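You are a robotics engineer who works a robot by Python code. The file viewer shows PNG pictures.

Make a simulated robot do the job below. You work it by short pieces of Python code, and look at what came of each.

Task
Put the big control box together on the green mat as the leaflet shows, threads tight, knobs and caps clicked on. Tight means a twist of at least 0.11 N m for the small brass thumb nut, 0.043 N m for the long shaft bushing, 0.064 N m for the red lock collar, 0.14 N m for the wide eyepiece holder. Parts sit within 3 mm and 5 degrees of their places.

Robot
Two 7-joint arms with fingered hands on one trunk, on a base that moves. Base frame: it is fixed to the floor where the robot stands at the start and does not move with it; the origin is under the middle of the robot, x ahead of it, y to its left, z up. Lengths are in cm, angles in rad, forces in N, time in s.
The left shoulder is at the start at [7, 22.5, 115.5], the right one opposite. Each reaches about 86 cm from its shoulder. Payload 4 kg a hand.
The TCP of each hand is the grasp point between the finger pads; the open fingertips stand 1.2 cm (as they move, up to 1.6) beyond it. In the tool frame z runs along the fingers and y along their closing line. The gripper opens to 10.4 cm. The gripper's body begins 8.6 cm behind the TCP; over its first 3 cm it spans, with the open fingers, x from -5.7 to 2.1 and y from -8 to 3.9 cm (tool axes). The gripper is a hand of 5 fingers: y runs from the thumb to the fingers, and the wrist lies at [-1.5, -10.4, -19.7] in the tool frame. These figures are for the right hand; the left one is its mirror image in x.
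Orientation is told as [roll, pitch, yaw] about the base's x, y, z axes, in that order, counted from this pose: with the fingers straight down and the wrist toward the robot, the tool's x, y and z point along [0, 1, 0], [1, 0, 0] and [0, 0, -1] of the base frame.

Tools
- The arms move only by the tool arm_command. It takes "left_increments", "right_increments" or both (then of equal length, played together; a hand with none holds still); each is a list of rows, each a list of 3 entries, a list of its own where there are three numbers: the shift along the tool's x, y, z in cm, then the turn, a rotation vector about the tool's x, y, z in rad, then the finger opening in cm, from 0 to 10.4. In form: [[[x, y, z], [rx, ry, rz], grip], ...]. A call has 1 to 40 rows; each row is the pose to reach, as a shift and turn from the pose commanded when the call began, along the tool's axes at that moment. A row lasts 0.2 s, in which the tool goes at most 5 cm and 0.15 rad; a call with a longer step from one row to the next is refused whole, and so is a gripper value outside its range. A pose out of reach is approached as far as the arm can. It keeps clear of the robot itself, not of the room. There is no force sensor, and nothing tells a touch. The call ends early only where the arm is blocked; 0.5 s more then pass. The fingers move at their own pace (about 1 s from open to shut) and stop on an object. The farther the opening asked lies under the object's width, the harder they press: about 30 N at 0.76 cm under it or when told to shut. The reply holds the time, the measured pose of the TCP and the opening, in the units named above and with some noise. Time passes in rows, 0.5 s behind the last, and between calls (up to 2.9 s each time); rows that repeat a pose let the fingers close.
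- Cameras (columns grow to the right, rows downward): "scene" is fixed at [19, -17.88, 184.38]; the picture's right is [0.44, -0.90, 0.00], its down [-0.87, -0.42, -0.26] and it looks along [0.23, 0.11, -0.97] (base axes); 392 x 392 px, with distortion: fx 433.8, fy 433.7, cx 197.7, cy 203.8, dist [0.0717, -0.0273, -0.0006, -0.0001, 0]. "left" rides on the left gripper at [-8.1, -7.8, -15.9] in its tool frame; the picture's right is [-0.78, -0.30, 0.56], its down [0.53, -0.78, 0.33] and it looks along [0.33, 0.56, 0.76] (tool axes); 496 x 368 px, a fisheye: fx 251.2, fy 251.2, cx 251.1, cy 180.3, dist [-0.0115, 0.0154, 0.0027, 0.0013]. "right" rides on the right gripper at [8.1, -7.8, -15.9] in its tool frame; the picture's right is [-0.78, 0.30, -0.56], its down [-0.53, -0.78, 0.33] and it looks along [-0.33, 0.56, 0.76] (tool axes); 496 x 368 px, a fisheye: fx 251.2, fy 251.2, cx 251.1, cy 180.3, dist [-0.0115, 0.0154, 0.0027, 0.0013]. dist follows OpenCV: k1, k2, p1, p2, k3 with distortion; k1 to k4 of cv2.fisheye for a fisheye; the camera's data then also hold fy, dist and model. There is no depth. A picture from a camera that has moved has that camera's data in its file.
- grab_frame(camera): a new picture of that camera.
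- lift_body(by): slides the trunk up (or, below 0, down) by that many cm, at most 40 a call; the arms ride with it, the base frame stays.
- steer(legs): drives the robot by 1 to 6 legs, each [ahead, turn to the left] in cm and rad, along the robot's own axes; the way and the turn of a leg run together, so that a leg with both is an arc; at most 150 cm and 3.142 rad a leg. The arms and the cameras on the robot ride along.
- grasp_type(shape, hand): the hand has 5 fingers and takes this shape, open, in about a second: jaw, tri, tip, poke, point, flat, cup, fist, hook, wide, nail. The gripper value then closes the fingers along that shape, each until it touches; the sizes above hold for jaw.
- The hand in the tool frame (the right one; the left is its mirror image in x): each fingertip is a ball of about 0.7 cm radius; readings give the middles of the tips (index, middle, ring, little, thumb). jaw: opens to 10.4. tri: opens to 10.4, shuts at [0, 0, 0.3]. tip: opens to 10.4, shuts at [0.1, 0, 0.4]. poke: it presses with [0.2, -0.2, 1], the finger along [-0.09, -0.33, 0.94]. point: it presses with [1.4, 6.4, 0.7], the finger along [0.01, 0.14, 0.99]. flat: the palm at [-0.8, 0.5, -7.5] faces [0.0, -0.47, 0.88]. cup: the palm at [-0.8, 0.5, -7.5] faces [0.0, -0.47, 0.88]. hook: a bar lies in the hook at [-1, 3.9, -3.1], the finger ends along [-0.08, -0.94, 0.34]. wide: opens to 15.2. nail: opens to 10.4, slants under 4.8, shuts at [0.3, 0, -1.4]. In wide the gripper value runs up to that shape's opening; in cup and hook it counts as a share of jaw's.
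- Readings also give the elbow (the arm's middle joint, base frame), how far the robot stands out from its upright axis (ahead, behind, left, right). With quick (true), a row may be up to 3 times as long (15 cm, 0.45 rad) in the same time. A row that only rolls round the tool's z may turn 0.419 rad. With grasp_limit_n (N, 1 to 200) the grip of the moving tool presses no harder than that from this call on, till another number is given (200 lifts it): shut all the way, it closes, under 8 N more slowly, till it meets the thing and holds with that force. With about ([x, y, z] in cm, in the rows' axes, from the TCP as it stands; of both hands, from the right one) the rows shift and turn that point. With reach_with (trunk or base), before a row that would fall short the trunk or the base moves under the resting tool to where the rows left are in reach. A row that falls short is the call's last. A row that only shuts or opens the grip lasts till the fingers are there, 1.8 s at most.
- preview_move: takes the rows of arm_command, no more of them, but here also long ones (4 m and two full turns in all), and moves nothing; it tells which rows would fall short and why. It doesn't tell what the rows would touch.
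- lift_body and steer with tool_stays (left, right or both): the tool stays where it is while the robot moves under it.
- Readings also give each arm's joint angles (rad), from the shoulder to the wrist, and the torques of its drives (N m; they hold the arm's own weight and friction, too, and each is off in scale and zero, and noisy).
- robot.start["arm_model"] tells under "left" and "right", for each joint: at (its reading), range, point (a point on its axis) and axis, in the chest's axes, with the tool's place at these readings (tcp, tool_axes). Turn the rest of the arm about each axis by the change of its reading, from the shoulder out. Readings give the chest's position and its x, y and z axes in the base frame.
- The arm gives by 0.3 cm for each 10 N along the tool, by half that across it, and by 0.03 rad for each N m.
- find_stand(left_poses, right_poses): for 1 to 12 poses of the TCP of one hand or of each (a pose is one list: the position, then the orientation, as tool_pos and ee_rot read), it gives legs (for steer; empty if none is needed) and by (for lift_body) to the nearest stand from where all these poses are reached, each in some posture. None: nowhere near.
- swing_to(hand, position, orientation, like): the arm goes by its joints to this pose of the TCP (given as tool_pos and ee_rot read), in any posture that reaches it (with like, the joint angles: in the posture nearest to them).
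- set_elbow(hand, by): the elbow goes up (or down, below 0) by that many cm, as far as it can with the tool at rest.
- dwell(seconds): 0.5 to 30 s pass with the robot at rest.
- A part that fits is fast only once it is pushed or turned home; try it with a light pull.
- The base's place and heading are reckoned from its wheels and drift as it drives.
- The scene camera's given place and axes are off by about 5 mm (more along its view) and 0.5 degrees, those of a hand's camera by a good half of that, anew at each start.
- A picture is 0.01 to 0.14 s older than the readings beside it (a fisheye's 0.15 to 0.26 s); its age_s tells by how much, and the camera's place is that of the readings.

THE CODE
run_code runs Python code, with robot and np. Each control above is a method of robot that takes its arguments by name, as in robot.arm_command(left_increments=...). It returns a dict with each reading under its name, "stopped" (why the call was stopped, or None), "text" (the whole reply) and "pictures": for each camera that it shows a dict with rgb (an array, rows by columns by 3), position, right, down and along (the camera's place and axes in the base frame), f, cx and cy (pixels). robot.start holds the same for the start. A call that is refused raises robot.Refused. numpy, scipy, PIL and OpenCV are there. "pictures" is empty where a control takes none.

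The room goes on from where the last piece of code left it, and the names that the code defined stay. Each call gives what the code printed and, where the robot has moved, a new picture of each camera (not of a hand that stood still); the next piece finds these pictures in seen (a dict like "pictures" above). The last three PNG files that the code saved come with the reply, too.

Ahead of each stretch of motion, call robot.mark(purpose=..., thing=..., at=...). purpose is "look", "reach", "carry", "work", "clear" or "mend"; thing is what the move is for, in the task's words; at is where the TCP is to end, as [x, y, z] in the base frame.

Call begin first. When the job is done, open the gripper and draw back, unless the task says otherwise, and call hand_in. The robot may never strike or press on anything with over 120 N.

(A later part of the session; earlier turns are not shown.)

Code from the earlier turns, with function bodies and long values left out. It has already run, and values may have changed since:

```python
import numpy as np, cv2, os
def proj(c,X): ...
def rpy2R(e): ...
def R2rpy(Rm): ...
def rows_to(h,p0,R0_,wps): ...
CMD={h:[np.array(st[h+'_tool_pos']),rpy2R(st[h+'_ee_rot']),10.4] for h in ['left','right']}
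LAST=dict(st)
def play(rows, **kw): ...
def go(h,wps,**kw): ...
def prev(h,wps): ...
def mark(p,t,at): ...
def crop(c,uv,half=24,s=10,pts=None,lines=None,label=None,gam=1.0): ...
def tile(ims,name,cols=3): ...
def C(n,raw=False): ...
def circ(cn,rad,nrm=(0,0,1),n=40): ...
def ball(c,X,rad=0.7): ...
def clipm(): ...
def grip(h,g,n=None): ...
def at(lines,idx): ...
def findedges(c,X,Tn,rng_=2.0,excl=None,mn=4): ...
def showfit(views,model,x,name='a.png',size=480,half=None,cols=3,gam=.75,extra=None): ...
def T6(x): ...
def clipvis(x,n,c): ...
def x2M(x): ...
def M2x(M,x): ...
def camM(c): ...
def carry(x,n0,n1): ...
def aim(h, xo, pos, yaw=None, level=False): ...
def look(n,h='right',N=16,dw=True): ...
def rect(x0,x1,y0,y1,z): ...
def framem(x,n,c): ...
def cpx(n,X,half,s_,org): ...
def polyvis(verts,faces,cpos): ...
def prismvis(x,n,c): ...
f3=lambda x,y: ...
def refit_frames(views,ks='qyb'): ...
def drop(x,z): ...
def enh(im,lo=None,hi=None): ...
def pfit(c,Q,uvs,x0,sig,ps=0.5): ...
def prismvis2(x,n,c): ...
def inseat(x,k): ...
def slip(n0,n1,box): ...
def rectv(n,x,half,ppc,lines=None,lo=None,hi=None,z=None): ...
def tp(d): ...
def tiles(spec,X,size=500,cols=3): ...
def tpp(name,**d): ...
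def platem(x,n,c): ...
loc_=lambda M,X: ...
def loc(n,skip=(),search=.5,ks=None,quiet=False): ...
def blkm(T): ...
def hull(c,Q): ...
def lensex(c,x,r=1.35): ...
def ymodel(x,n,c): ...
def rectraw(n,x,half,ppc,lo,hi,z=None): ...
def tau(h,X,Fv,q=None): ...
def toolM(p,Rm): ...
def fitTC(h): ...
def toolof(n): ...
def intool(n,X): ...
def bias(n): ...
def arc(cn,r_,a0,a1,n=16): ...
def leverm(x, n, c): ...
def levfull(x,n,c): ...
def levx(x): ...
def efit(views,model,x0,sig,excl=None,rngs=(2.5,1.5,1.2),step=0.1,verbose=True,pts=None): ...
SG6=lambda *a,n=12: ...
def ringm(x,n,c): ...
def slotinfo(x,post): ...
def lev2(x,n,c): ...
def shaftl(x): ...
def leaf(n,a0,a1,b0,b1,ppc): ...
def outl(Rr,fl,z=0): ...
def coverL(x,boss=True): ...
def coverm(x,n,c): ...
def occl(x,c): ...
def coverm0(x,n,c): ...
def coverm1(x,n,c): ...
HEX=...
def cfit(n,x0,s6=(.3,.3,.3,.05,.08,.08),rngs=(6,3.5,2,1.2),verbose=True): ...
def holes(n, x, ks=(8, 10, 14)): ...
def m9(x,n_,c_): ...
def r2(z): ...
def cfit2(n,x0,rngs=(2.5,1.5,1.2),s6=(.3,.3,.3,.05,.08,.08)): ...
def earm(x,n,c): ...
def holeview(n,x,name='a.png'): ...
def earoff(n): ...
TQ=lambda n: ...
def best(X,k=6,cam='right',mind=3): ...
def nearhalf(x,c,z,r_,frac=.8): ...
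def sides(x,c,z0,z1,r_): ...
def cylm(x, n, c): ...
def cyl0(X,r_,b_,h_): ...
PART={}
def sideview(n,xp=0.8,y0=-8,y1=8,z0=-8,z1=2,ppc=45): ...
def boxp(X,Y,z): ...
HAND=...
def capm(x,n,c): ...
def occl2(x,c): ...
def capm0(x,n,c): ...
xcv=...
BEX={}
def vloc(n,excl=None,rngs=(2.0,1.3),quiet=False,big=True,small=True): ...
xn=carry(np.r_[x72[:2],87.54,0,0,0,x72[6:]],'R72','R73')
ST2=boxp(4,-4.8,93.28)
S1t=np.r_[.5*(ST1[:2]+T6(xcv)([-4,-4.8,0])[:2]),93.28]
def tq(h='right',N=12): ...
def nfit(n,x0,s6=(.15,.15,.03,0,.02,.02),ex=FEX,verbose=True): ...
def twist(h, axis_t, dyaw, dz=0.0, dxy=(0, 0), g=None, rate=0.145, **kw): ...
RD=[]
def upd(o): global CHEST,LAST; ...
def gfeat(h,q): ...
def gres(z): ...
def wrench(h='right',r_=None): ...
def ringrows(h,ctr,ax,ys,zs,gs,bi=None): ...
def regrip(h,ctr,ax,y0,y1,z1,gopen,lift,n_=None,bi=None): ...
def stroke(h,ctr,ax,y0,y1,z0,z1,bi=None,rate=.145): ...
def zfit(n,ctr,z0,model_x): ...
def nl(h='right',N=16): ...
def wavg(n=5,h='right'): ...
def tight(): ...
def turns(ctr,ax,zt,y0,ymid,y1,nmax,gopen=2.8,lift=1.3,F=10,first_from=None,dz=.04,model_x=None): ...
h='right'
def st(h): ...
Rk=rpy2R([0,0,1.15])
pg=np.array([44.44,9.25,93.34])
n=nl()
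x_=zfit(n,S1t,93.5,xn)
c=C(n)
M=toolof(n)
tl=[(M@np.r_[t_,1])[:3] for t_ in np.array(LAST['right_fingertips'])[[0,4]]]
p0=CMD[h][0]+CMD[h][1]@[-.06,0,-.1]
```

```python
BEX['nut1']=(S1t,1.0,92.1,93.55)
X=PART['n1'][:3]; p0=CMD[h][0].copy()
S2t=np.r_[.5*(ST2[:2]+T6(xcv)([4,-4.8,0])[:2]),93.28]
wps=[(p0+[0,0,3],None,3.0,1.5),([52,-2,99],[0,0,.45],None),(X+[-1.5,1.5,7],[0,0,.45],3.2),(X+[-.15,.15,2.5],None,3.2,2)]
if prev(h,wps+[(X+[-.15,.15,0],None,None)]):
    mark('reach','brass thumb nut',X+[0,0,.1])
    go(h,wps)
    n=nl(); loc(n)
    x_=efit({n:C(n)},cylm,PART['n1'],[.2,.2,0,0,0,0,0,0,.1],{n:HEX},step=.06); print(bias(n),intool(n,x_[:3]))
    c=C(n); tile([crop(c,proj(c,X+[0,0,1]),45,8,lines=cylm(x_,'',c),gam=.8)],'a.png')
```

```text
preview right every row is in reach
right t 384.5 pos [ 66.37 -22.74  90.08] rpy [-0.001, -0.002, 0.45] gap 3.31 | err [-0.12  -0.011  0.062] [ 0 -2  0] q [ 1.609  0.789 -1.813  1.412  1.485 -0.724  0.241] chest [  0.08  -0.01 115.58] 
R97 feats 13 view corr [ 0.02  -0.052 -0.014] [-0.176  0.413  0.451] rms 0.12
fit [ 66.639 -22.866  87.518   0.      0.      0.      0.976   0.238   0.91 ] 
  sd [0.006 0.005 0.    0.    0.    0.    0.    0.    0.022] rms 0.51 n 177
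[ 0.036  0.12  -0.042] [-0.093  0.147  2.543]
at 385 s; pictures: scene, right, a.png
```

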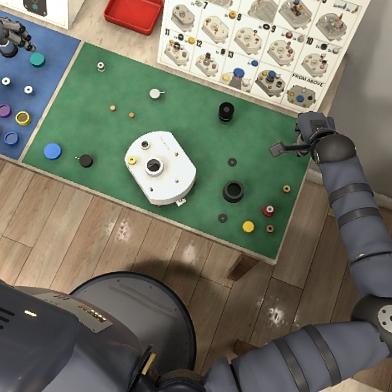

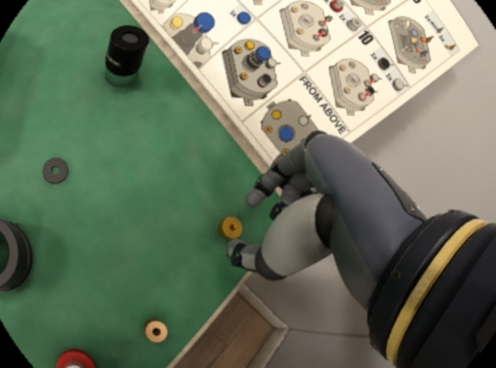

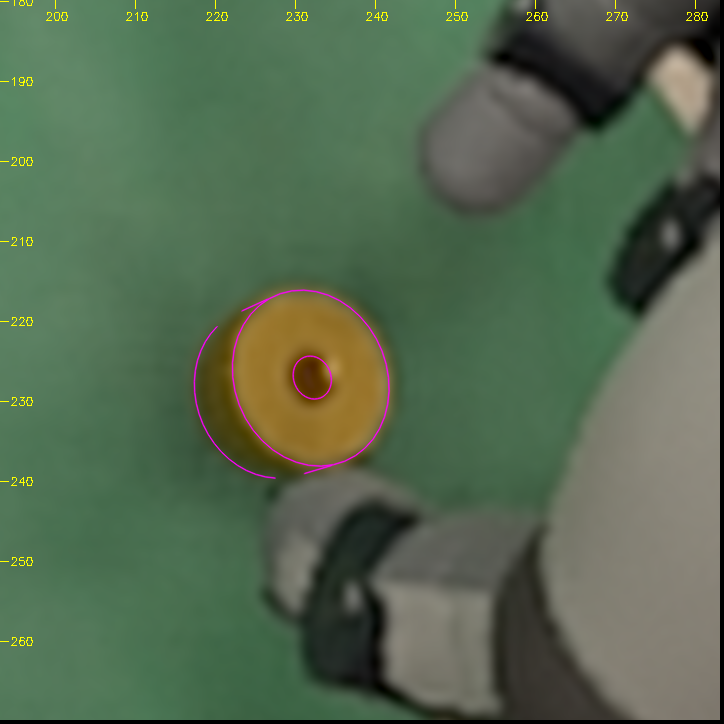

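```python
pg=CMD[h][0]+CMD[h][1]@(intool(n,x_[:3])-[0,.02,.04])
go(h,[(pg,None,2.9,.9)])
grip(h,0,8)
na=nl(); loc(na)
mark('carry','brass thumb nut',S2t+[0,0,.5])
go(h,[(pg+[0,0,1],None,None,.6),(pg+[-1,1,5],None,None,2)])
nb=nl(); loc(nb); st(h)
FEX=[[(225,226),(238,226.5),(243,231.5),(247,234),(247,260),(225,260)]]
xa=nfit(na,np.r_[x_[:2],87.52,0,0,0,xn[6:]],s6=(.2,.2,.02,0,.02,.02)); print(intool(na,xa[:3]))
xb=nfit(nb,carry(xa,na,nb),s6=(.15,.15,.02,0,.08,.08))
tile([crop(C(na),(245,222),24,12,lines=cylm(xa,'',C(na)),gam=.7),crop(C(nb),(245,222),24,12,lines=cylm(carry(xa,na,nb),'',C(nb)),gam=.7)],'a.png')
```

```text
right t 386.0 pos [ 66.72 -22.82  87.35] rpy [-0.002, -0.003, 0.449] gap 2.64 | err [ 0.075 -0.062 -0.165] [ 0 -4 -1] q [ 1.559  0.775 -1.817  1.386  1.461 -0.682  0.241] chest [  0.04  -0.01 115.58] 
right t 387.3 pos [ 66.71 -22.83  87.38] rpy [-0.002, -0.003, 0.449] gap 1.45 | err [ 0.065 -0.072 -0.135] [ 0 -4 -1] q [ 1.56   0.777 -1.817  1.386  1.459 -0.682  0.243] chest [  0.03   0.01 115.58] 
   tips [[0.12, 1.5, 0.54], [-0.9, -0.45, -5.13], [-2.53, -0.76, -6.01], [-3.47, -0.81, -6.67], [0.0, -1.49, 0.32]]
R98 feats 9 view corr [ 0.016  0.026 -0.084] [-0.738  1.367  0.946] rms 0.11
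right t 389.3 pos [ 65.53 -21.69  92.54] rpy [-0.002, 0.002, 0.447] gap 1.38 | err [-0.115  0.068  0.025] [-3  1 -3] q [ 1.67   0.799 -1.817  1.471  1.478 -0.778  0.295] chest [  0.    -0.   115.49] 
R99 feats 16 view corr [-0.016 -0.019  0.077] [-1.13   0.028 -0.295] rms 0.08
t 389.8 yaw 0.45 cmd [ 65.65 -21.76  92.52] err [-0.11  0.07 -0.01] Ftool [-0.   0.6  0.4] Mz -0.006 tq7 -0.01 gap 1.38 tips [ 0.02  1.4   0.4   0.03 -1.56  0.32]
R98 [ 66.743 -22.8    87.525   0.     -0.021   0.002] moved [0.104 0.065 0.005]
[0.015 0.135 0.035]
R99 [ 65.698 -21.827  92.58    0.     -0.026   0.023] moved [-0.023 -0.022 -0.003]
at 390 s; pictures: scene, right, a.png
```

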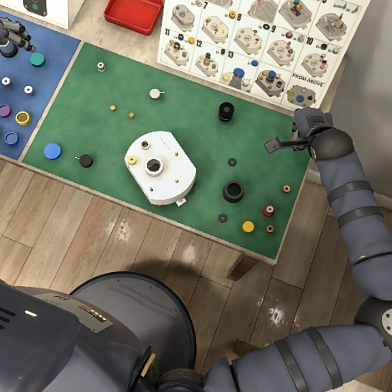

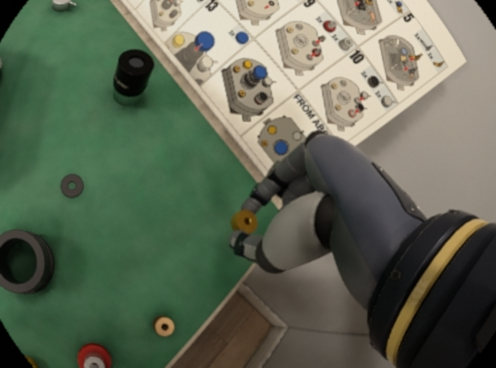

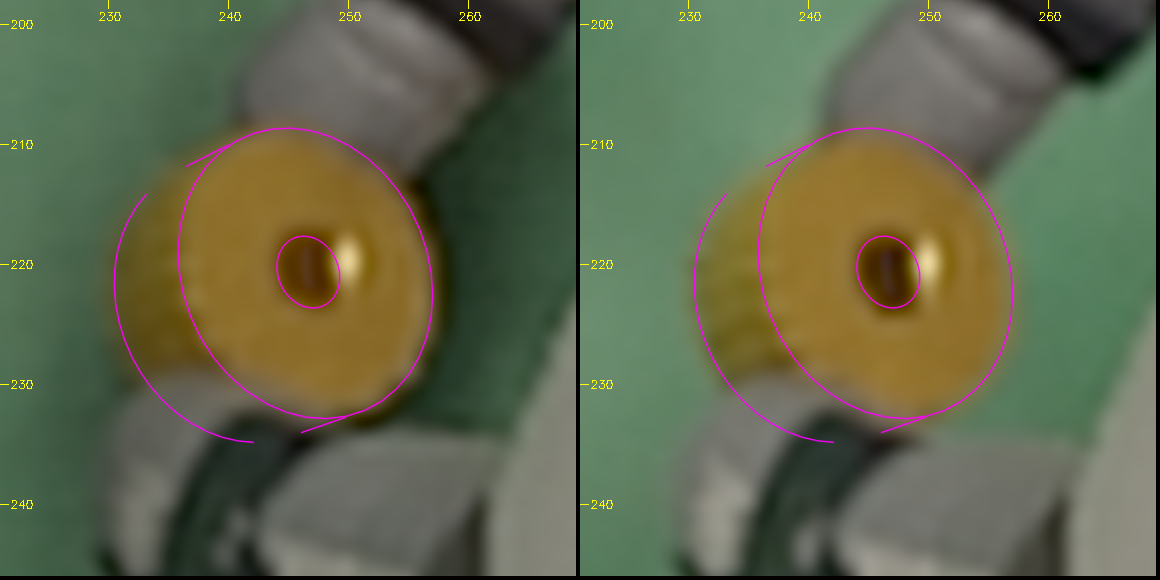

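```python
xn2=carry(np.r_[xa[:3],0,0,0,xa[6:]],na,nb); xn2[3]=R2rpy(CMD[h][1])[2]; nb2=nb
pt,Rt=aim(h,xn2,S2t+[0,0,2.4],4.0); pt+=[-.2,0,0]
wps=[([57,-13,98],[0,0,1.5],None,3),([47,-4.5,98.5],[0,0,2.9],None,3),(pt+[.8,-.8,1.5],[0,0,3.8],None,3),(pt,Rt,None,1.0)]
ok=prev(h,wps+[(pt-[0,0,2.2],None,None),(None,[0,0,2.5],None),(None,[0,0,1],None),(None,[0,0,-.4],None)])
if ok:
    go(h,wps)
    n=nl(); vloc(n)
    x_=nfit(n,carry(xn2,nb2,n)); print(x_[:3]-S2t,bias(n))
    c=C(n); tile([crop(c,(238,225),36,12,lines=cylm(x_,'',c)+[(circ(S2t,.2),1),(circ(S2t-[0,0,1.15],.26),1)],gam=.8)],'a.png')
```

```text
preview right right hand would fall short: row 16, 17, 18, 19, 20, 21 (row 16: the arm would meet the robot's body; short by 0.3 cm and 0.785 rad; another posture of the arm reaches the last pose; with reach_with the robot looks for a place from which the rows are in reach)
at 390 s; pictures: scene
```

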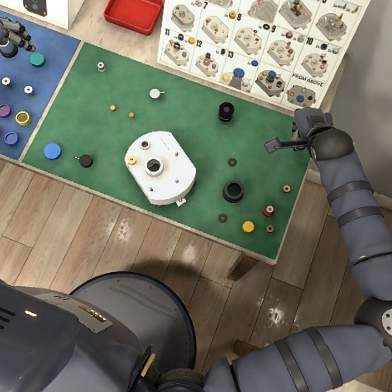

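```python
for y0 in (3.9,3.75,3.6,3.4):
    pt,Rt=aim(h,xn2,S2t+[0,0,2.4],y0); pt+=[-.2,0,0]
    wps=[([57,-13,98],[0,0,1.5],None,3),([47,-4.5,98.5],[0,0,2.7],None,3),(pt+[.8,-.8,1.5],[0,0,y0-.2],None,3),(pt,Rt,None,1.0)]
    print(y0); prev(h,wps+[(pt-[0,0,2.2],None,None)])
```

```text
3.9
preview right right hand would fall short: row 27, 28, 29, 30 (row 27: the arm would meet the robot's body; short by 0.1 cm and 0.838 rad; another posture of the arm reaches the last pose; with reach_with the robot looks for a place from which the rows are in reach)
3.75
preview right right hand would fall short: row 27, 28, 29 (row 27: the arm would meet the robot's body; short by 0.2 cm and 0.942 rad; another posture of the arm reaches the last pose; with reach_with the robot looks for a place from which the rows are in reach)
3.6
preview right right hand would fall short: row 27, 28 (row 27: the arm would meet the robot's body; short by 0.2 cm and 1.047 rad; another posture of the arm reaches the last pose; with reach_with the robot looks for a place from which the rows are in reach)
3.4
preview right every row is in reach
at 390 s; pictures: scene
```

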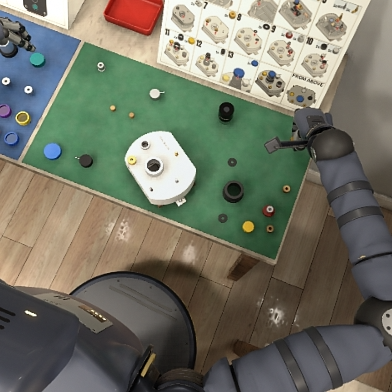

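```python
_rows_to=rows_to
def rows_to(h,p,Rm,rows):
    out=_rows_to(h,p,Rm,rows); last=np.zeros(3)
    for r_ in out:
        w=np.array(r_[1]); a_=np.linalg.norm(w)
        if a_>1e-6:
            alt=w-2*np.pi*w/a_
            if np.linalg.norm(alt-last)<np.linalg.norm(w-last): w=alt
        r_[1]=[float(t) for t in w]; last=w
    return out
for y0 in (4.05,3.9):
    pt,Rt=aim(h,xn2,S2t+[0,0,2.4],y0); pt+=[-.2,0,0]
    wps=[([57,-13,98],[0,0,1.5],None,3),([47,-4.5,98.5],[0,0,2.7],None,3),(pt+[.8,-.8,1.5],[0,0,y0-.2],None,3),(pt,Rt,None,1.0)]
    print(y0); prev(h,wps+[(pt-[0,0,2.2],None,None),(None,[0,0,2.5],None),(None,[0,0,1],None),(None,[0,0,-.4],None)])
```

```text
4.05
preview right every row is in reach
3.9
preview right every row is in reach
at 390 s; pictures: scene
```

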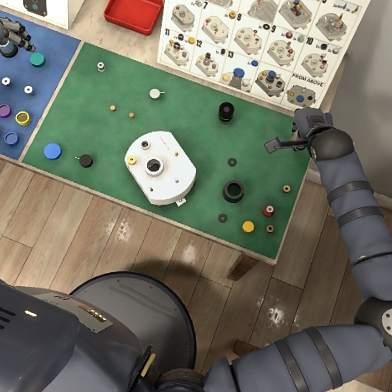

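```python
y0=4.0
pt,Rt=aim(h,xn2,S2t+[0,0,2.4],y0); pt+=[-.2,0,0]
wps=[([57,-13,98],[0,0,1.5],None,3),([47,-4.5,98.5],[0,0,2.7],None,3),(pt+[.8,-.8,1.5],[0,0,y0-.2],None,3),(pt,Rt,None,1.0)]
go(h,wps)
n=nl(); vloc(n)
x_=nfit(n,carry(xn2,nb2,n)); print(x_[:3]-S2t,bias(n))
c=C(n); tile([crop(c,(238,225),36,12,lines=cylm(x_,'',c)+[(circ(S2t,.2),1),(circ(S2t-[0,0,1.15],.26),1)],gam=.8)],'a.png')
```

```text
right t 396.3 pos [40.3   2.08 95.64] rpy [-0.003, 0.0, -2.282] gap 1.38 | err [-0.149 -0.073  0.027] [2 2 1] q [ 1.698 -0.044 -1.731  1.403  2.086 -1.97  -2.527] chest [ -0.07  -0.01 115.45] 
R100 vloc 435 0 [-0.021  0.004 -0.015] [-2.523  0.406 -0.994] rms 0.24
R100 [40.534  2.104 95.553 -2.281  0.033  0.031] moved [-0.046  0.05  -0.007]
[-0.027 -0.063  2.273] [-0.208 -0.014  0.017]
at 397 s; pictures: scene, right, a.png
```

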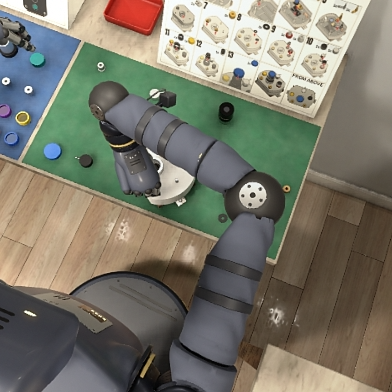

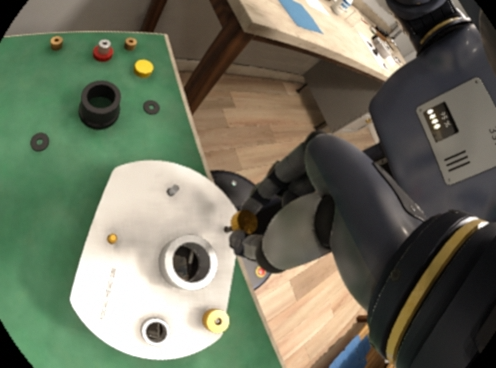

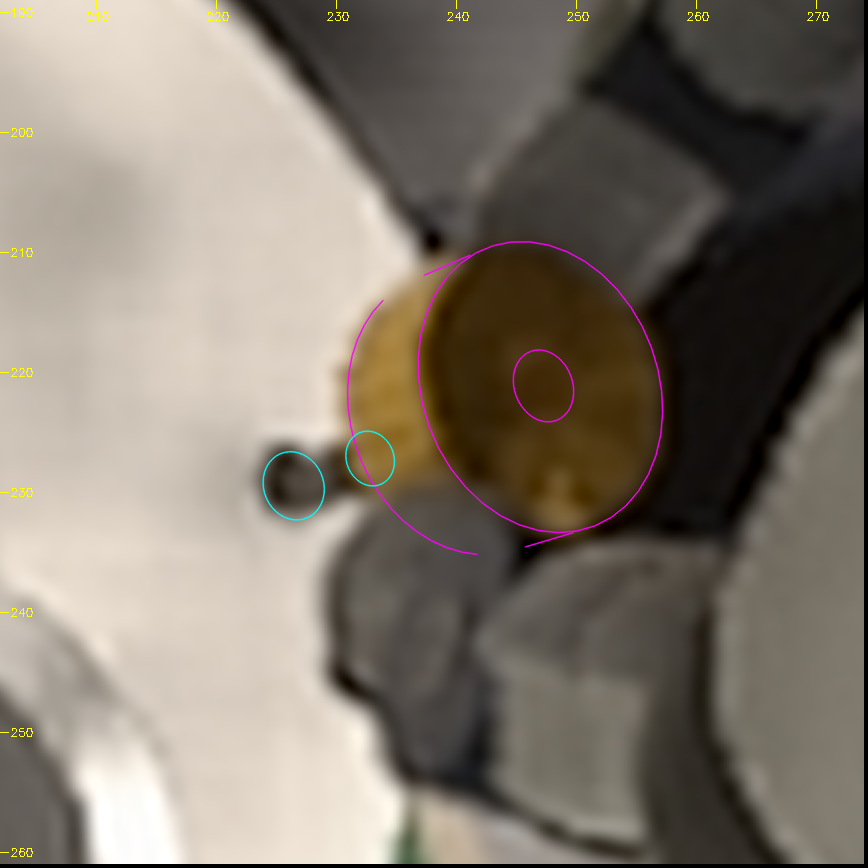

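```python
p0=CMD[h][0].copy()
go(h,[(p0+[-.03,.05,-.4],None,None,.4),(p0+[-.03,.05,-.75],None,None,.2)])
n=nl(); vloc(n); st(h)
x_=nfit(n,carry(xn2,nb2,n)); print(x_[:3]-S2t,carry(xn2,nb2,n)[:3]-S2t,bias(n))
c=C(n); tile([crop(c,(238,225),26,16,lines=cylm(x_,'',c)+[(circ(S2t,.2),1),(circ(S2t-[0,0,1.15],.26),1)],gam=.7)],'a.png')
```

```text
right t 397.9 pos [40.34  2.18 94.92] rpy [-0.003, 0.0, -2.284] gap 1.21 | err [-0.079 -0.023  0.057] [ 2  2 -1] q [ 1.684 -0.044 -1.738  1.403  2.073 -1.962 -2.527] chest [ -0.07  -0.01 115.45] 
R101 vloc 428 0 [-0.041  0.016  0.017] [-2.751 -0.223 -1.685] rms 0.26
t 398.4 yaw -2.28 cmd [40.42  2.2  94.86] err [-0.07 -0.01  0.07] Ftool [ 0.1 -0.1 -0.3] Mz -0.026 tq7 0.0 gap 1.22 tips [ 0.04  1.36  0.38  0.12 -1.62  0.46]
R101 [40.65   2.148 94.816 -2.282  0.026  0.003] moved [ 0.078  0.081 -0.004]
[ 0.089 -0.019  1.536] [ 0.011 -0.1    1.54 ] [-0.23   0.024  0.007]
at 398 s; pictures: scene, right, a.png
```

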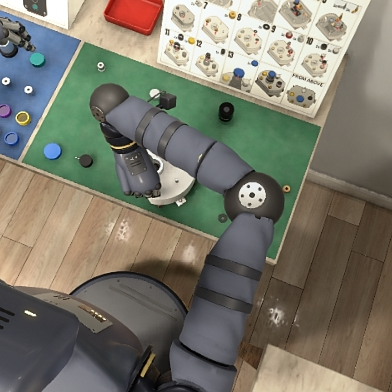

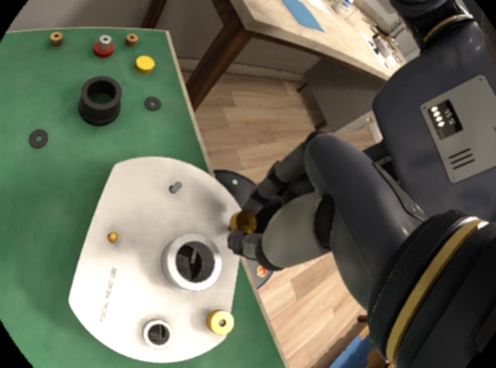

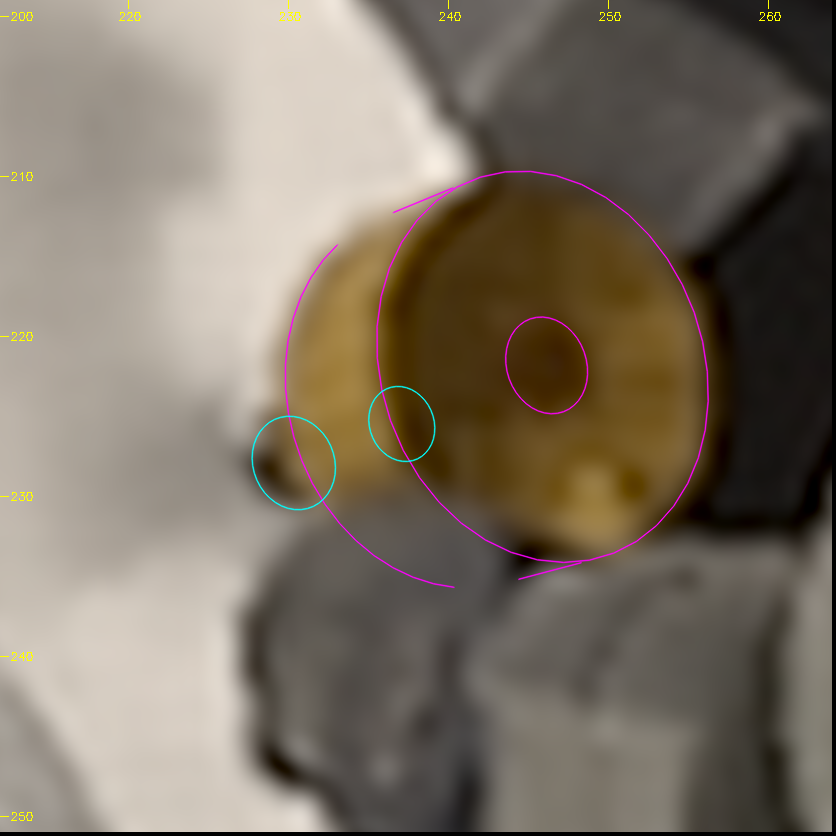

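```python
p0=CMD[h][0].copy()
go(h,[(p0+[-.09,-.01,-.08],None,None,.2),(p0+[-.09,-.01,-.6],None,None,.13)])
n=nl(); vloc(n); st(h)
x_=nfit(n,carry(x_,'R101',n),s6=(.15,.15,.05,0,.05,.05)); print(x_[:3]-S2t,bias(n))
c=C(n); tile([crop(c,(238,225),26,16,lines=cylm(x_,'',c),gam=.7)],'a.png')
```

```text
right t 399.7 pos [40.27  2.21 94.3 ] rpy [-0.003, 0.0, -2.284] gap 1.37 | err [-0.059  0.017  0.037] [ 2  2 -1] q [ 1.676 -0.045 -1.742  1.403  2.066 -1.957 -2.527] chest [ -0.08   0.   115.45] 
R102 vloc 424 0 [-0.038  0.076 -0.087] [-3.554 -1.415 -2.89 ] rms 0.24
t 400.2 yaw -2.28 cmd [40.33  2.19 94.26] err [-0.05  0.02  0.03] Ftool [0.3 0.1 0.3] Mz -0.021 tq7 0.0 gap 1.33 tips [ 0.04  1.36  0.38 -0.03 -1.62  0.24]
R102 [40.608  2.184 94.375 -2.284  0.006  0.005] moved [0.014 0.001 0.047]
[0.046 0.017 1.095] [-0.264 -0.021 -0.104]
at 400 s; pictures: scene, right, a.png
```

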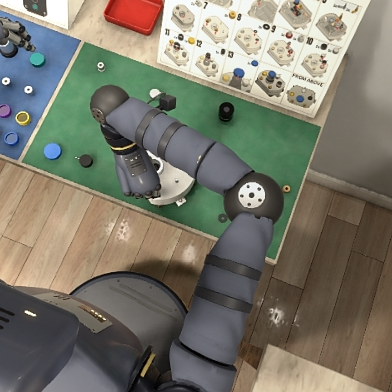

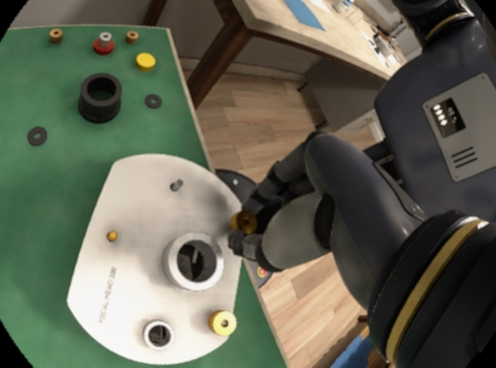

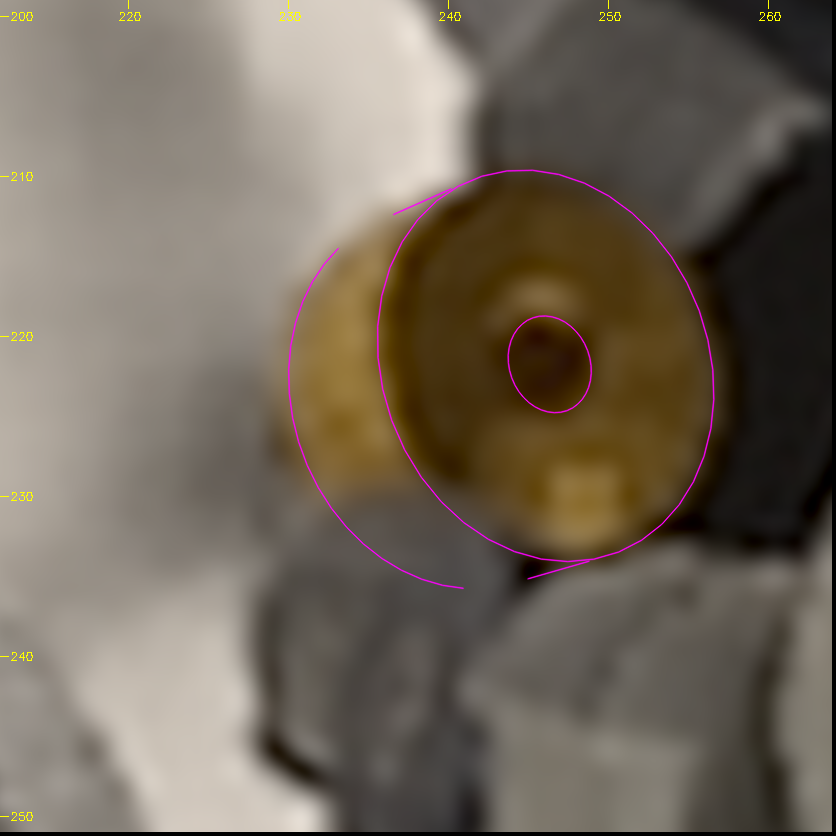

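```python
print(intool(n,x_[:3]))
BI=np.array([-.135,.06,-.04]); DT=np.array([-.056,.107,0]); axt=np.array([.02,.06,.3])-DT
print(ringrows(h,S2t,axt,[4.0],[93.7],[0])[0][0],CMD[h][0])
p0=CMD[h][0].copy()
go(h,[(np.r_[p0[:2],93.7],None,None,.14)]); st(h)
n=nl(); zfit(n,S2t,93.8,xn)
```

```text
[ 0.031  0.014 -0.008]
[40.338  2.241 93.66 ] [40.329  2.193 94.263]
right t 401.5 pos [40.32  2.26 93.75] rpy [-0.003, 0.0, -2.284] gap 1.32 | err [-0.009  0.067  0.05 ] [ 2  2 -1] q [ 1.665 -0.047 -1.747  1.403  2.056 -1.95  -2.529] chest [ -0.1    0.   115.46] 
t 401.5 yaw -2.28 cmd [40.33  2.19 93.7 ] err [-0.01  0.07  0.05] Ftool [ 0.5 -0.7  1.9] Mz -0.019 tq7 -0.01 gap 1.32 tips [ 0.04  1.36  0.38 -0.03 -1.62  0.24]
    R103 top 93.864
at 402 s; pictures: scene, right
```

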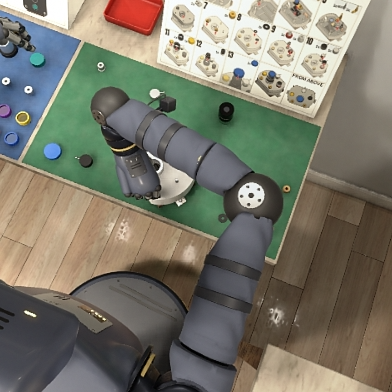

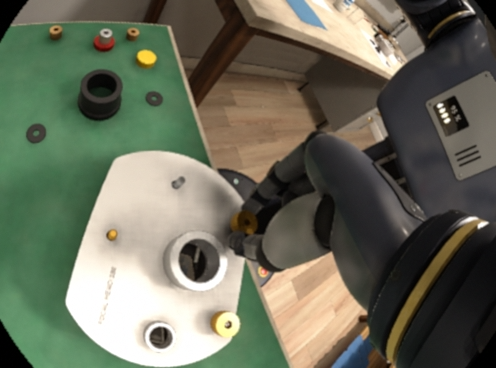

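```python
mark('work','brass thumb nut',CMD[h][0])
stroke(h,S2t,axt,4.0,2.2,93.74,93.68)
if np.linalg.norm(wrench()[:2])<5: 
    stroke(h,S2t,axt,2.2,-.4,93.68,93.64)
n=nl(); zfit(n,S2t,93.8,xn); st(h)
tile([crop(C(n),(245,222),30,10,gam=.8,label=n)],'a.png',2)
```

```text
t 404.9 yaw 2.20 cmd [40.46  2.31 93.64] err [-0.09  0.08  0.05] Ftool [ 0.5 -0.5  0.9] Mz -0.012 tq7 -0.01 gap 1.5 tips [ 0.1   1.38  0.38 -0.03 -1.62  0.24]
t 409.2 yaw -0.40 cmd [40.44  2.14 93.6 ] err [-0.13  0.05  0.16] Ftool [1.  0.1 1.5] Mz 0.054 tq7 -0.05 gap 1.54 tips [ 0.1   1.38  0.38 -0.03 -1.62  0.24]
    R104 top 93.649
t 409.7 yaw -0.40 cmd [40.44  2.14 93.6 ] err [-0.12  0.03  0.15] Ftool [0.7 0.6 1.4] Mz 0.020 tq7 0.0 gap 1.54 tips [ 0.1   1.38  0.38 -0.03 -1.62  0.24]
at 410 s; pictures: scene, right, a.png
```

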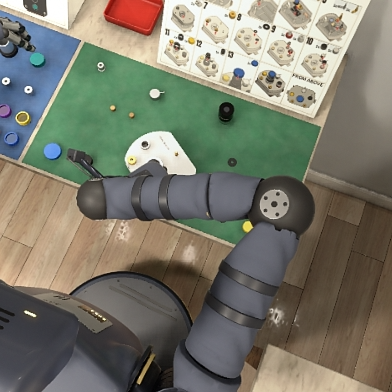

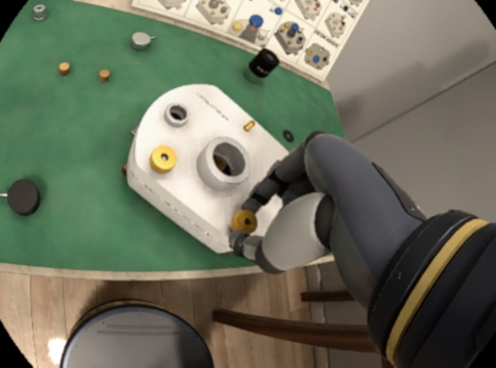

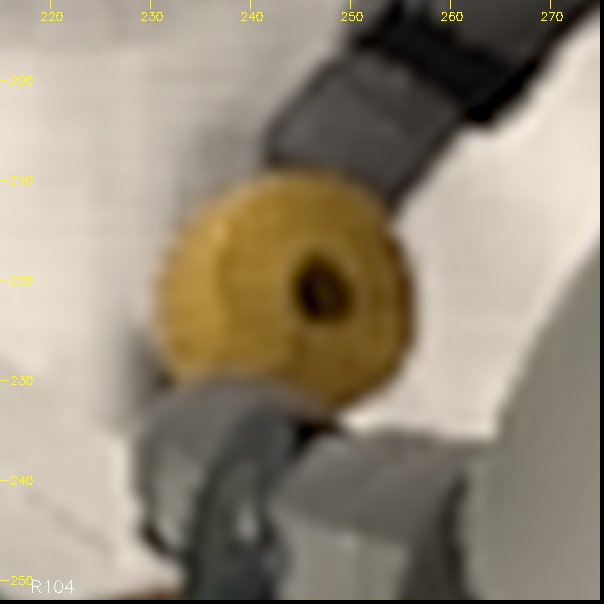

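```python
def regrip(h,ctr,ax,y0,y1,z1,gopen,lift,n_=None,bi=None,ramp=.5):
    bi=BI if bi is None else bi; z0=CMD[h][0][2]-bi[2]; n=int(np.ceil(abs(y1-y0)/.145)); u=np.arange(1,n+1)/n
    arch=np.clip(np.minimum(u,1-u)*abs(y1-y0)/ramp,0,1); arch=arch*arch*(3-2*arch)
    play({h:[(CMD[h][0],CMD[h][1],gopen)]})
    play({h:ringrows(h,ctr,ax,y0+(y1-y0)*u,z0+(z1-z0)*u+lift*arch,[gopen]*n,bi)})
    play({h:[(CMD[h][0],CMD[h][1],0.)]},**({} if n_ is None else dict(grasp_limit_n=n_))); st(h)
def loaded(h='right'):
    w=wrench(); t_=np.array(LAST[h+'_fingertips']); return np.linalg.norm(w[:2])>5 or t_[4,0]<-.25 or w[5]<-.11
zt=93.74
for k in range(4):
    regrip(h,S2t,axt,-.4,4.0,zt,2.7,1.0,8)
    if loaded(): break
    stroke(h,S2t,axt,4.0,-.4,zt,zt-.12)
    if loaded(): break
    zt-=.05
n=nl(); zfit(n,S2t,93.6,xn); st(h); print(k,zt)
tile([crop(C(n),(245,222),30,10,gam=.8,label=n)],'a.png',2)
```

```text
t 419.2 yaw -2.28 cmd [40.34  2.24 93.7 ] err [-0.05  0.04  0.01] Ftool [0.5 0.8 0.1] Mz 0.022 tq7 0.0 gap 1.39 tips [ 0.18  1.35  0.41  0.03 -1.6   0.28]
t 425.8 yaw -0.40 cmd [40.44  2.14 93.58] err [-0.06  0.03  0.01] Ftool [1.2 0.  1.3] Mz -0.051 tq7 0.05 gap 1.35 tips [ 0.11  1.41  0.41  0.03 -1.6   0.28]
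t 435.3 yaw -2.28 cmd [40.34  2.24 93.65] err [-0.04 -0.02 -0.03] Ftool [ 0.7 -1.  -1.4] Mz 0.022 tq7 0.0 gap 1.6 tips [ 0.09  1.44  0.38  0.01 -1.7   0.34]
t 442.3 yaw -0.40 cmd [40.44  2.14 93.53] err [-0.15 -0.02  0.  ] Ftool [-1.6 -1.2  0.8] Mz 0.022 tq7 -0.14 gap 1.57 tips [ 0.09  1.44  0.38  0.01 -1.7   0.34]
t 451.8 yaw -2.28 cmd [40.34  2.24 93.6 ] err [-0.05 -0.05 -0.06] Ftool [ 1.  -0.  -0.9] Mz 0.016 tq7 0.02 gap 1.56 tips [ 0.08  1.36  0.4  -0.01 -1.55  0.23]
t 458.5 yaw -0.40 cmd [40.44  2.14 93.48] err [-0.02  0.05  0.01] Ftool [-0.   0.  -0.1] Mz 0.028 tq7 -0.06 gap 1.64 tips [ 0.07  1.3   0.4  -0.1  -1.61  0.38]
t 467.5 yaw -2.28 cmd [40.34  2.24 93.55] err [-0.14  0.06 -0.07] Ftool [ 0.3 -0.3  0.4] Mz -0.008 tq7 0.02 gap 1.65 tips [ 0.08  1.44  0.43 -0.08 -1.7   0.44]
t 474.2 yaw -0.40 cmd [40.44  2.14 93.43] err [-0.12 -0.16  0.09] Ftool [2.7 1.  1.6] Mz 0.043 tq7 0.04 gap 1.06 tips [ 0.15  1.11  0.44 -0.12 -1.31  0.23]
    R105 top 93.435
t 474.7 yaw -0.40 cmd [40.44  2.14 93.43] err [-0.1  -0.16  0.09] Ftool [2.8 0.2 0.2] Mz 0.028 tq7 0.07 gap 1.04 tips [ 0.15  1.11  0.44 -0.12 -1.31  0.23]
3 93.54
at 475 s; pictures: scene, right, a.png
```

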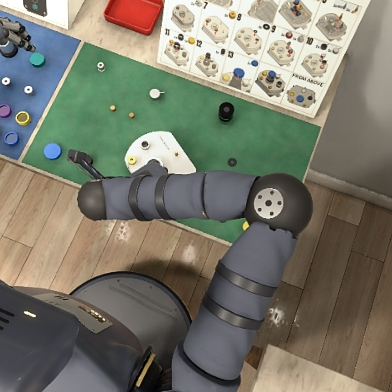

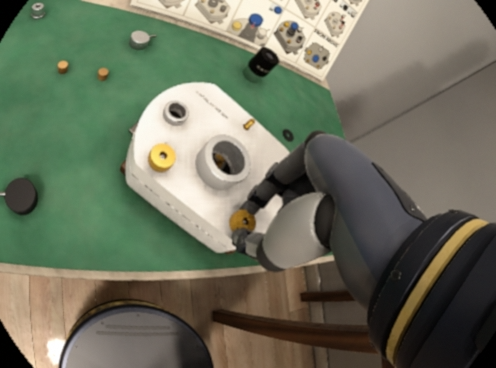

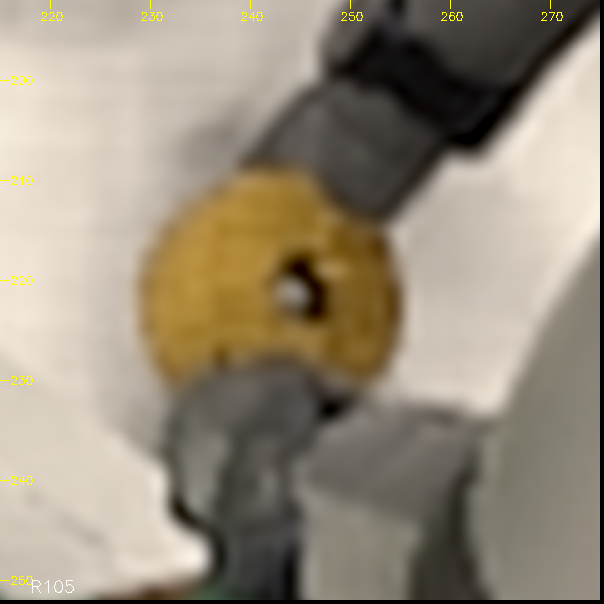

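```python
def tighten(h,ctr,ax,y,z,ymin,lim=-.17,first=.4,stp=.14,fmax=7.5):
    stroke(h,ctr,ax,y,y-first,z,z); y-=first
    while y-stp>ymin:
        w=wrench(); t_=np.array(LAST[h+'_fingertips'])
        if w[5]<lim or abs(t_[4,0])>.62 or np.linalg.norm(w[:2])>fmax: break
        s_=stp if t_[4,0]<-.2 else .3
        stroke(h,ctr,ax,y,y-s_,z,z); y-=s_
    return y
regrip(h,S2t,axt,-.4,2.7,93.5,2.7,1.0,20)
y=tighten(h,S2t,axt,2.7,93.5,1.0)
play({h:[(CMD[h][0],CMD[h][1],2.8)]}); st(h)
n=nl(); zfit(n,S2t,93.5,xn)
tile([crop(C(n),(245,222),30,10,gam=.8,label=n)],'a.png',2)
```

```text
t 482.2 yaw 2.70 cmd [40.42  2.32 93.46] err [0.   0.12 0.01] Ftool [ 0.4 -1.1  0.1] Mz -0.004 tq7 -0.01 gap 1.39 tips [ 0.11  1.38  0.47 -0.04 -1.66  0.24]
t 483.3 yaw 2.30 cmd [40.45  2.31 93.46] err [-0.02  0.09  0.  ] Ftool [-0.2 -2.8 -0.4] Mz 0.039 tq7 -0.1 gap 1.12 tips [ 0.    1.28  0.4  -0.11 -1.52  0.28]
t 484.3 yaw 2.00 cmd [40.48  2.3  93.46] err [-0.01  0.12  0.01] Ftool [-0.6 -3.   0. ] Mz -0.078 tq7 -0.02 gap 1.11 tips [ 0.    1.28  0.4  -0.11 -1.52  0.28]
t 485.3 yaw 1.70 cmd [40.5   2.28 93.46] err [-0.04  0.12  0.  ] Ftool [-0.2 -2.7 -1.6] Mz -0.017 tq7 -0.03 gap 1.07 tips [ 0.16  1.1   0.41 -0.03 -1.33  0.11]
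t 486.2 yaw 1.40 cmd [40.51  2.26 93.46] err [-0.05  0.13 -0.03] Ftool [ 2.1 -1.1  0.4] Mz 0.030 tq7 0.02 gap 1.01 tips [ 0.16  1.1   0.41  0.16 -1.31  0.19]
t 487.2 yaw 1.10 cmd [40.52  2.23 93.46] err [-0.02  0.08 -0.1 ] Ftool [ 0.5 -1.7  0.6] Mz -0.053 tq7 0.01 gap 0.94 tips [ 0.09  0.98  0.37  0.08 -1.21  0.18]
t 488.7 yaw 1.10 cmd [40.52  2.23 93.46] err [-0.16 -0.01  0.  ] Ftool [-0.2  0.4  0.7] Mz 0.015 tq7 -0.04 gap 2.82 tips [-0.02  2.17  0.35 -0.05 -2.23  0.24]
    R106 top 93.446
at 489 s; pictures: scene, right, a.png
```

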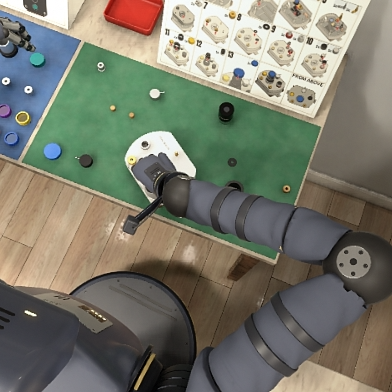

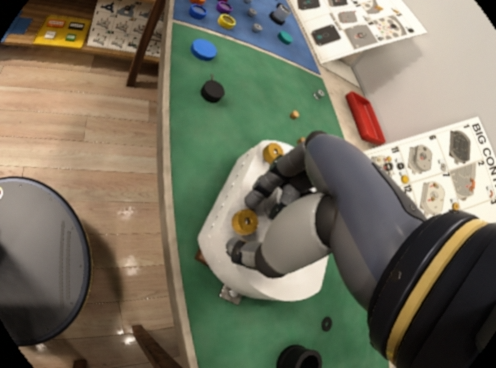

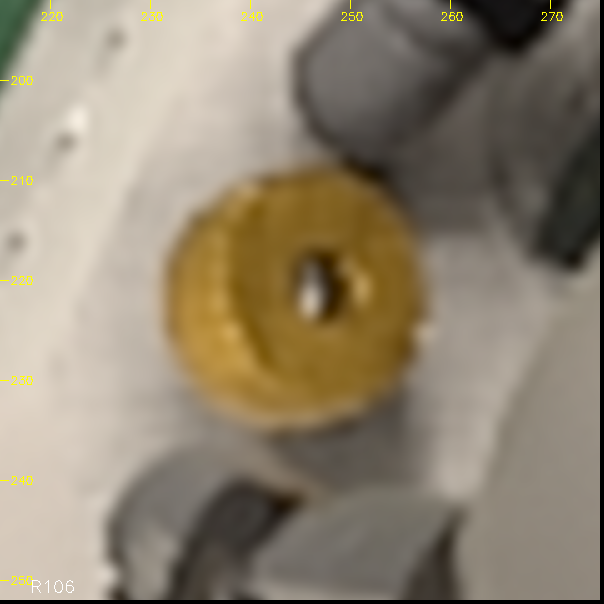

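```python
def back(h,ctr,ax,y0,y1,z1,gopen,lift,n_,ramp=.5):
    z0=CMD[h][0][2]-BI[2]; n=int(np.ceil(abs(y1-y0)/.145)); u=np.arange(1,n+1)/n
    arch=np.clip(np.minimum(u,1-u)*abs(y1-y0)/ramp,0,1); arch=arch*arch*(3-2*arch)
    play({h:ringrows(h,ctr,ax,y0+(y1-y0)*u,z0+(z1-z0)*u+lift*arch,[gopen]*n)})
    play({h:[(CMD[h][0],CMD[h][1],0.)]},grasp_limit_n=n_); st(h)
back(h,S2t,axt,1.1,4.0,93.5,2.7,1.0,15)
y=4.0
while y>1.0:
    stroke(h,S2t,axt,y,y-.43,93.5,93.5); y-=.43
    t_=np.array(LAST[h+'_fingertips']); w=wrench()
    if t_[4,0]<-.22 or np.linalg.norm(w[:2])>5 or w[5]<-.11: break
if y>1.0 or t_[4,0]<-.22:
    while y>-.3:
        w=wrench(); t_=np.array(LAST[h+'_fingertips'])
        if w[5]<-.17 or abs(t_[4,0])>.62 or np.linalg.norm(w[:2])>7.5: break
        stroke(h,S2t,axt,y,y-.14,93.5,93.5); y-=.14
play({h:[(CMD[h][0],CMD[h][1],2.5)]}); st(h)
```

```text
t 494.8 yaw -2.28 cmd [40.34  2.24 93.46] err [-0.01  0.11 -0.03] Ftool [ 1.7 -1.  -0.6] Mz 0.034 tq7 0.02 gap 1.63 tips [ 0.33  1.25  0.44 -0.04 -1.49  0.29]
t 495.9 yaw -2.71 cmd [40.35  2.28 93.46] err [-0.09  0.02  0.  ] Ftool [ 2.6 -1.3 -0.5] Mz -0.004 tq7 0.02 gap 1.53 tips [ 0.33  1.25  0.44 -0.04 -1.49  0.29]
t 497.0 yaw 3.14 cmd [40.38  2.3  93.46] err [-0.11  0.07  0.08] Ftool [ 3.3 -0.6 -2.4] Mz -0.097 tq7 0.19 gap 1.44 tips [ 0.32  1.24  0.27  0.37 -1.36  0.19]
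t 498.2 yaw 2.71 cmd [40.42  2.32 93.46] err [-0.1   0.11  0.04] Ftool [ 1.1 -1.5 -2.5] Mz -0.040 tq7 0.04 gap 1.25 tips [ 0.07  1.22  0.42  0.42 -1.29  0.22]
t 499.2 yaw 2.28 cmd [40.45  2.31 93.46] err [0.03 0.09 0.09] Ftool [ 0.2 -0.4 -0.9] Mz 0.019 tq7 -0.02 gap 1.24 tips [ 0.07  1.22  0.42  0.34 -1.29  0.23]
t 500.1 yaw 1.85 cmd [40.49  2.29 93.46] err [-0.05  0.07  0.07] Ftool [-0.8 -2.2 -0.4] Mz -0.020 tq7 -0.06 gap 1.16 tips [ 0.07  1.22  0.42  0.23 -1.38  0.32]
t 501.1 yaw 1.42 cmd [40.51  2.26 93.46] err [-0.02  0.09  0.1 ] Ftool [-1.9 -0.2 -0.4] Mz -0.085 tq7 -0.02 gap 1.06 tips [ 0.16  1.13  0.43  0.17 -1.3   0.19]
t 503.1 yaw 0.99 cmd [40.52  2.22 93.46] err [-0.1   0.06  0.08] Ftool [-1.5  0.2 -1.6] Mz 0.034 tq7 -0.09 gap 0.97 tips [ 0.12  1.07  0.42  0.12 -1.37  0.31]
t 504.6 yaw 0.99 cmd [40.52  2.22 93.46] err [-0.06  0.01  0.09] Ftool [0.1 0.1 0.1] Mz 0.015 tq7 -0.03 gap 2.53 tips [ 0.11  2.01  0.36  0.   -2.03  0.25]
at 505 s; pictures: scene, right
```

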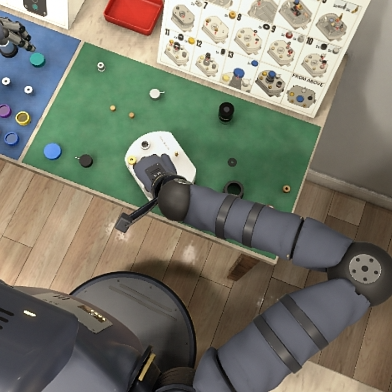

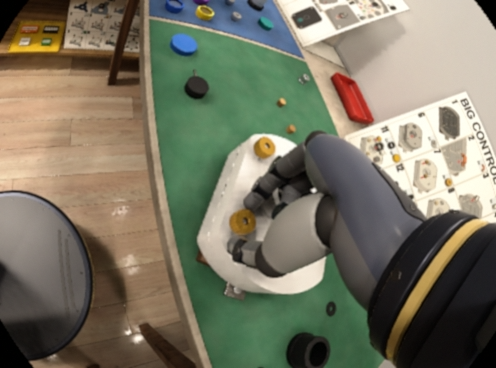

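```python
n=nl(); zfit(n,S2t,93.5,xn)
va=['R100','R101','R102','R103','R104','R105','R106',n]
VW={k:C(k) for k in va}
x1=efit(VW,cylm,np.r_[S1t[:2],93.5,0,0,0,xn[6:]],[.1,.1,.2,0,0,0,0,0,0],{k:HAND for k in va},step=.06)
for k in ('R103','R104','R105','R106',n): zfit(k,S2t,93.5,xn)
ims=[]
for k in ('R105','R106',n):
    c=C(k); ims.append(crop(c,(245,222),22,9,gam=.8,label=k,lines=cylm(np.r_[S2t[:2],x1[2],0,0,0,xn[6:]],k,c)))
for k in ('R105','R106',n):
    c=C(k); ims.append(crop(c,proj(c,x1[:3]),22,9,gam=.8,label=k,lines=cylm(x1,k,c)))
tile(ims,'a.png',3)
```

```text
R107 top 93.455
fit [44.552  9.139 93.493  0.     0.     0.     0.979  0.242  0.854] 
  sd [0.002 0.002 0.004 0.    0.    0.    0.    0.    0.   ] rms 0.63 n 1076
    R103 top 93.781
    R104 top 93.638
    R105 top 93.433
    R106 top 93.448
    R107 top 93.458
at 505 s; pictures: scene, a.png
```

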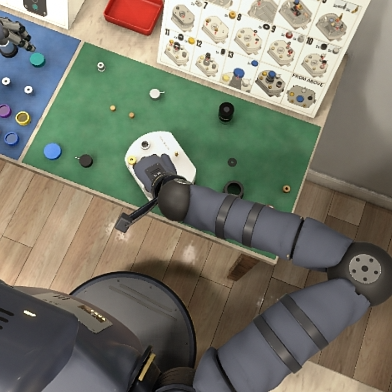

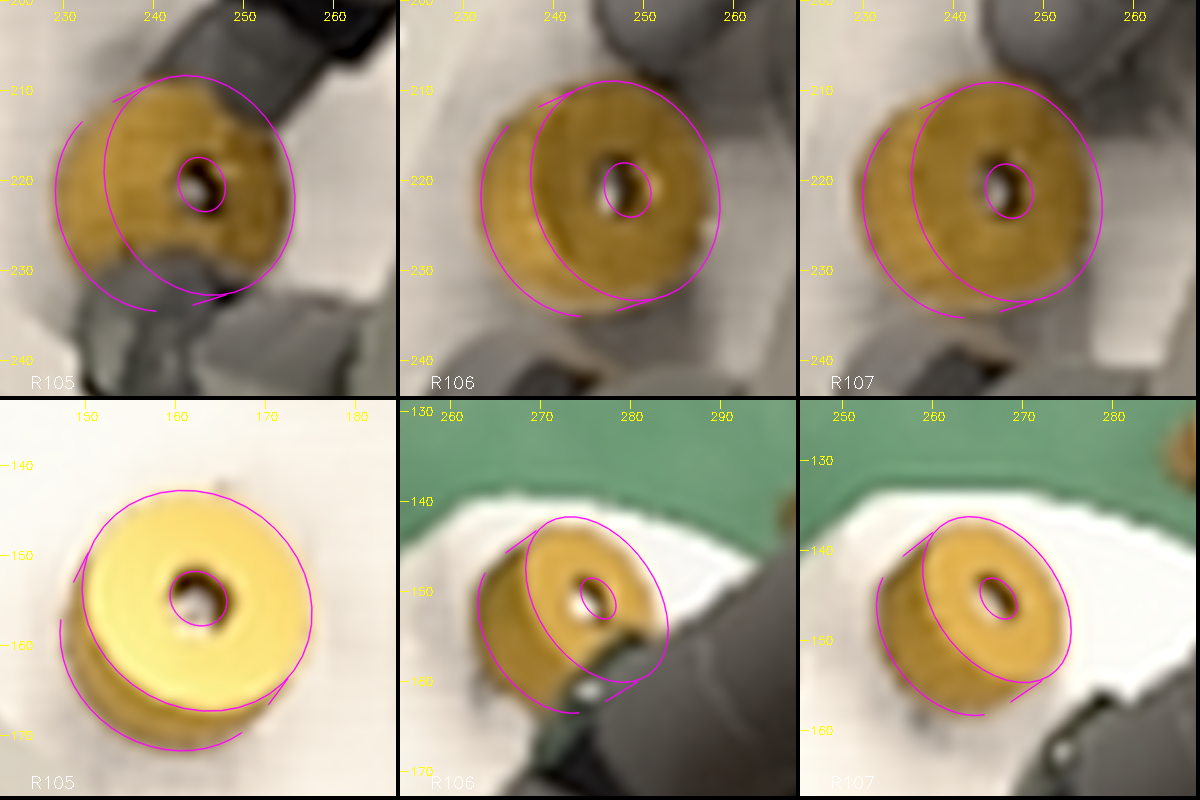

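```python
def run_in(h,ctr,ax,y,yend,z,big=.43,lim=-.17):
    hit=False
    while y-.1>yend:
        s_=min(big,y-yend); stroke(h,ctr,ax,y,y-s_,z,z); y-=s_
        t_=np.array(LAST[h+'_fingertips']); w=wrench()
        if t_[4,0]-t_[0,0]<-.35 or np.linalg.norm(w[:2])>5 or w[5]<-.12: hit=True; break
    while hit and y-.14>yend-.1:
        w=wrench(); t_=np.array(LAST[h+'_fingertips'])
        if w[5]<lim or abs(t_[4,0])>.62 or np.linalg.norm(w[:2])>7.5: break
        stroke(h,ctr,ax,y,y-.14,z,z); y-=.14
    return hit,y
play({h:[(CMD[h][0],CMD[h][1],0.)]},grasp_limit_n=18); st(h)
hit,y=run_in(h,S2t,axt,.99,-.4,93.5)
play({h:[(CMD[h][0],CMD[h][1],2.6)]}); st(h); print(hit,y)
n=nl(); zfit(n,S2t,93.5,xn)
```

```text
t 506.1 yaw 0.99 cmd [40.52  2.22 93.46] err [0.08 0.01 0.02] Ftool [0.  0.4 0.2] Mz -0.070 tq7 0.04 gap 1.49 tips [ 0.05  1.31  0.38  0.   -1.48  0.33]
t 507.1 yaw 0.56 cmd [40.51  2.19 93.46] err [-0.05  0.    0.03] Ftool [2.4 0.2 1.3] Mz -0.006 tq7 0.06 gap 1.34 tips [ 0.05  1.31  0.38 -0.22 -1.5   0.25]
t 508.2 yaw 0.13 cmd [40.48  2.16 93.46] err [-0.14 -0.17 -0.11] Ftool [ 3.8 -1.  -1.8] Mz -0.089 tq7 0.18 gap 1.16 tips [ 0.08  1.11  0.33 -0.07 -1.18  0.17]
t 509.2 yaw -0.30 cmd [40.45  2.14 93.46] err [-0.15 -0.34  0.04] Ftool [ 6.  -1.9 -2.4] Mz -0.117 tq7 0.27 gap 1.09 tips [ 0.08  1.01  0.29 -0.37 -0.99  0.19]
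t 509.9 yaw -0.44 cmd [40.44  2.14 93.46] err [-0.21 -0.39  0.02] Ftool [ 9.5 -0.6 -0.8] Mz -0.089 tq7 0.38 gap 1.05 tips [ 0.15  0.88  0.28 -0.16 -1.17  0.17]
t 511.3 yaw -0.44 cmd [40.44  2.14 93.46] err [-0.04  0.08  0.15] Ftool [-0.1  0.2  0.2] Mz 0.002 tq7 -0.01 gap 2.73 tips [-0.06  1.97  0.37 -0.03 -2.09  0.33]
True -0.43999999999999995
    R108 top 93.294
at 512 s; pictures: scene, right
```

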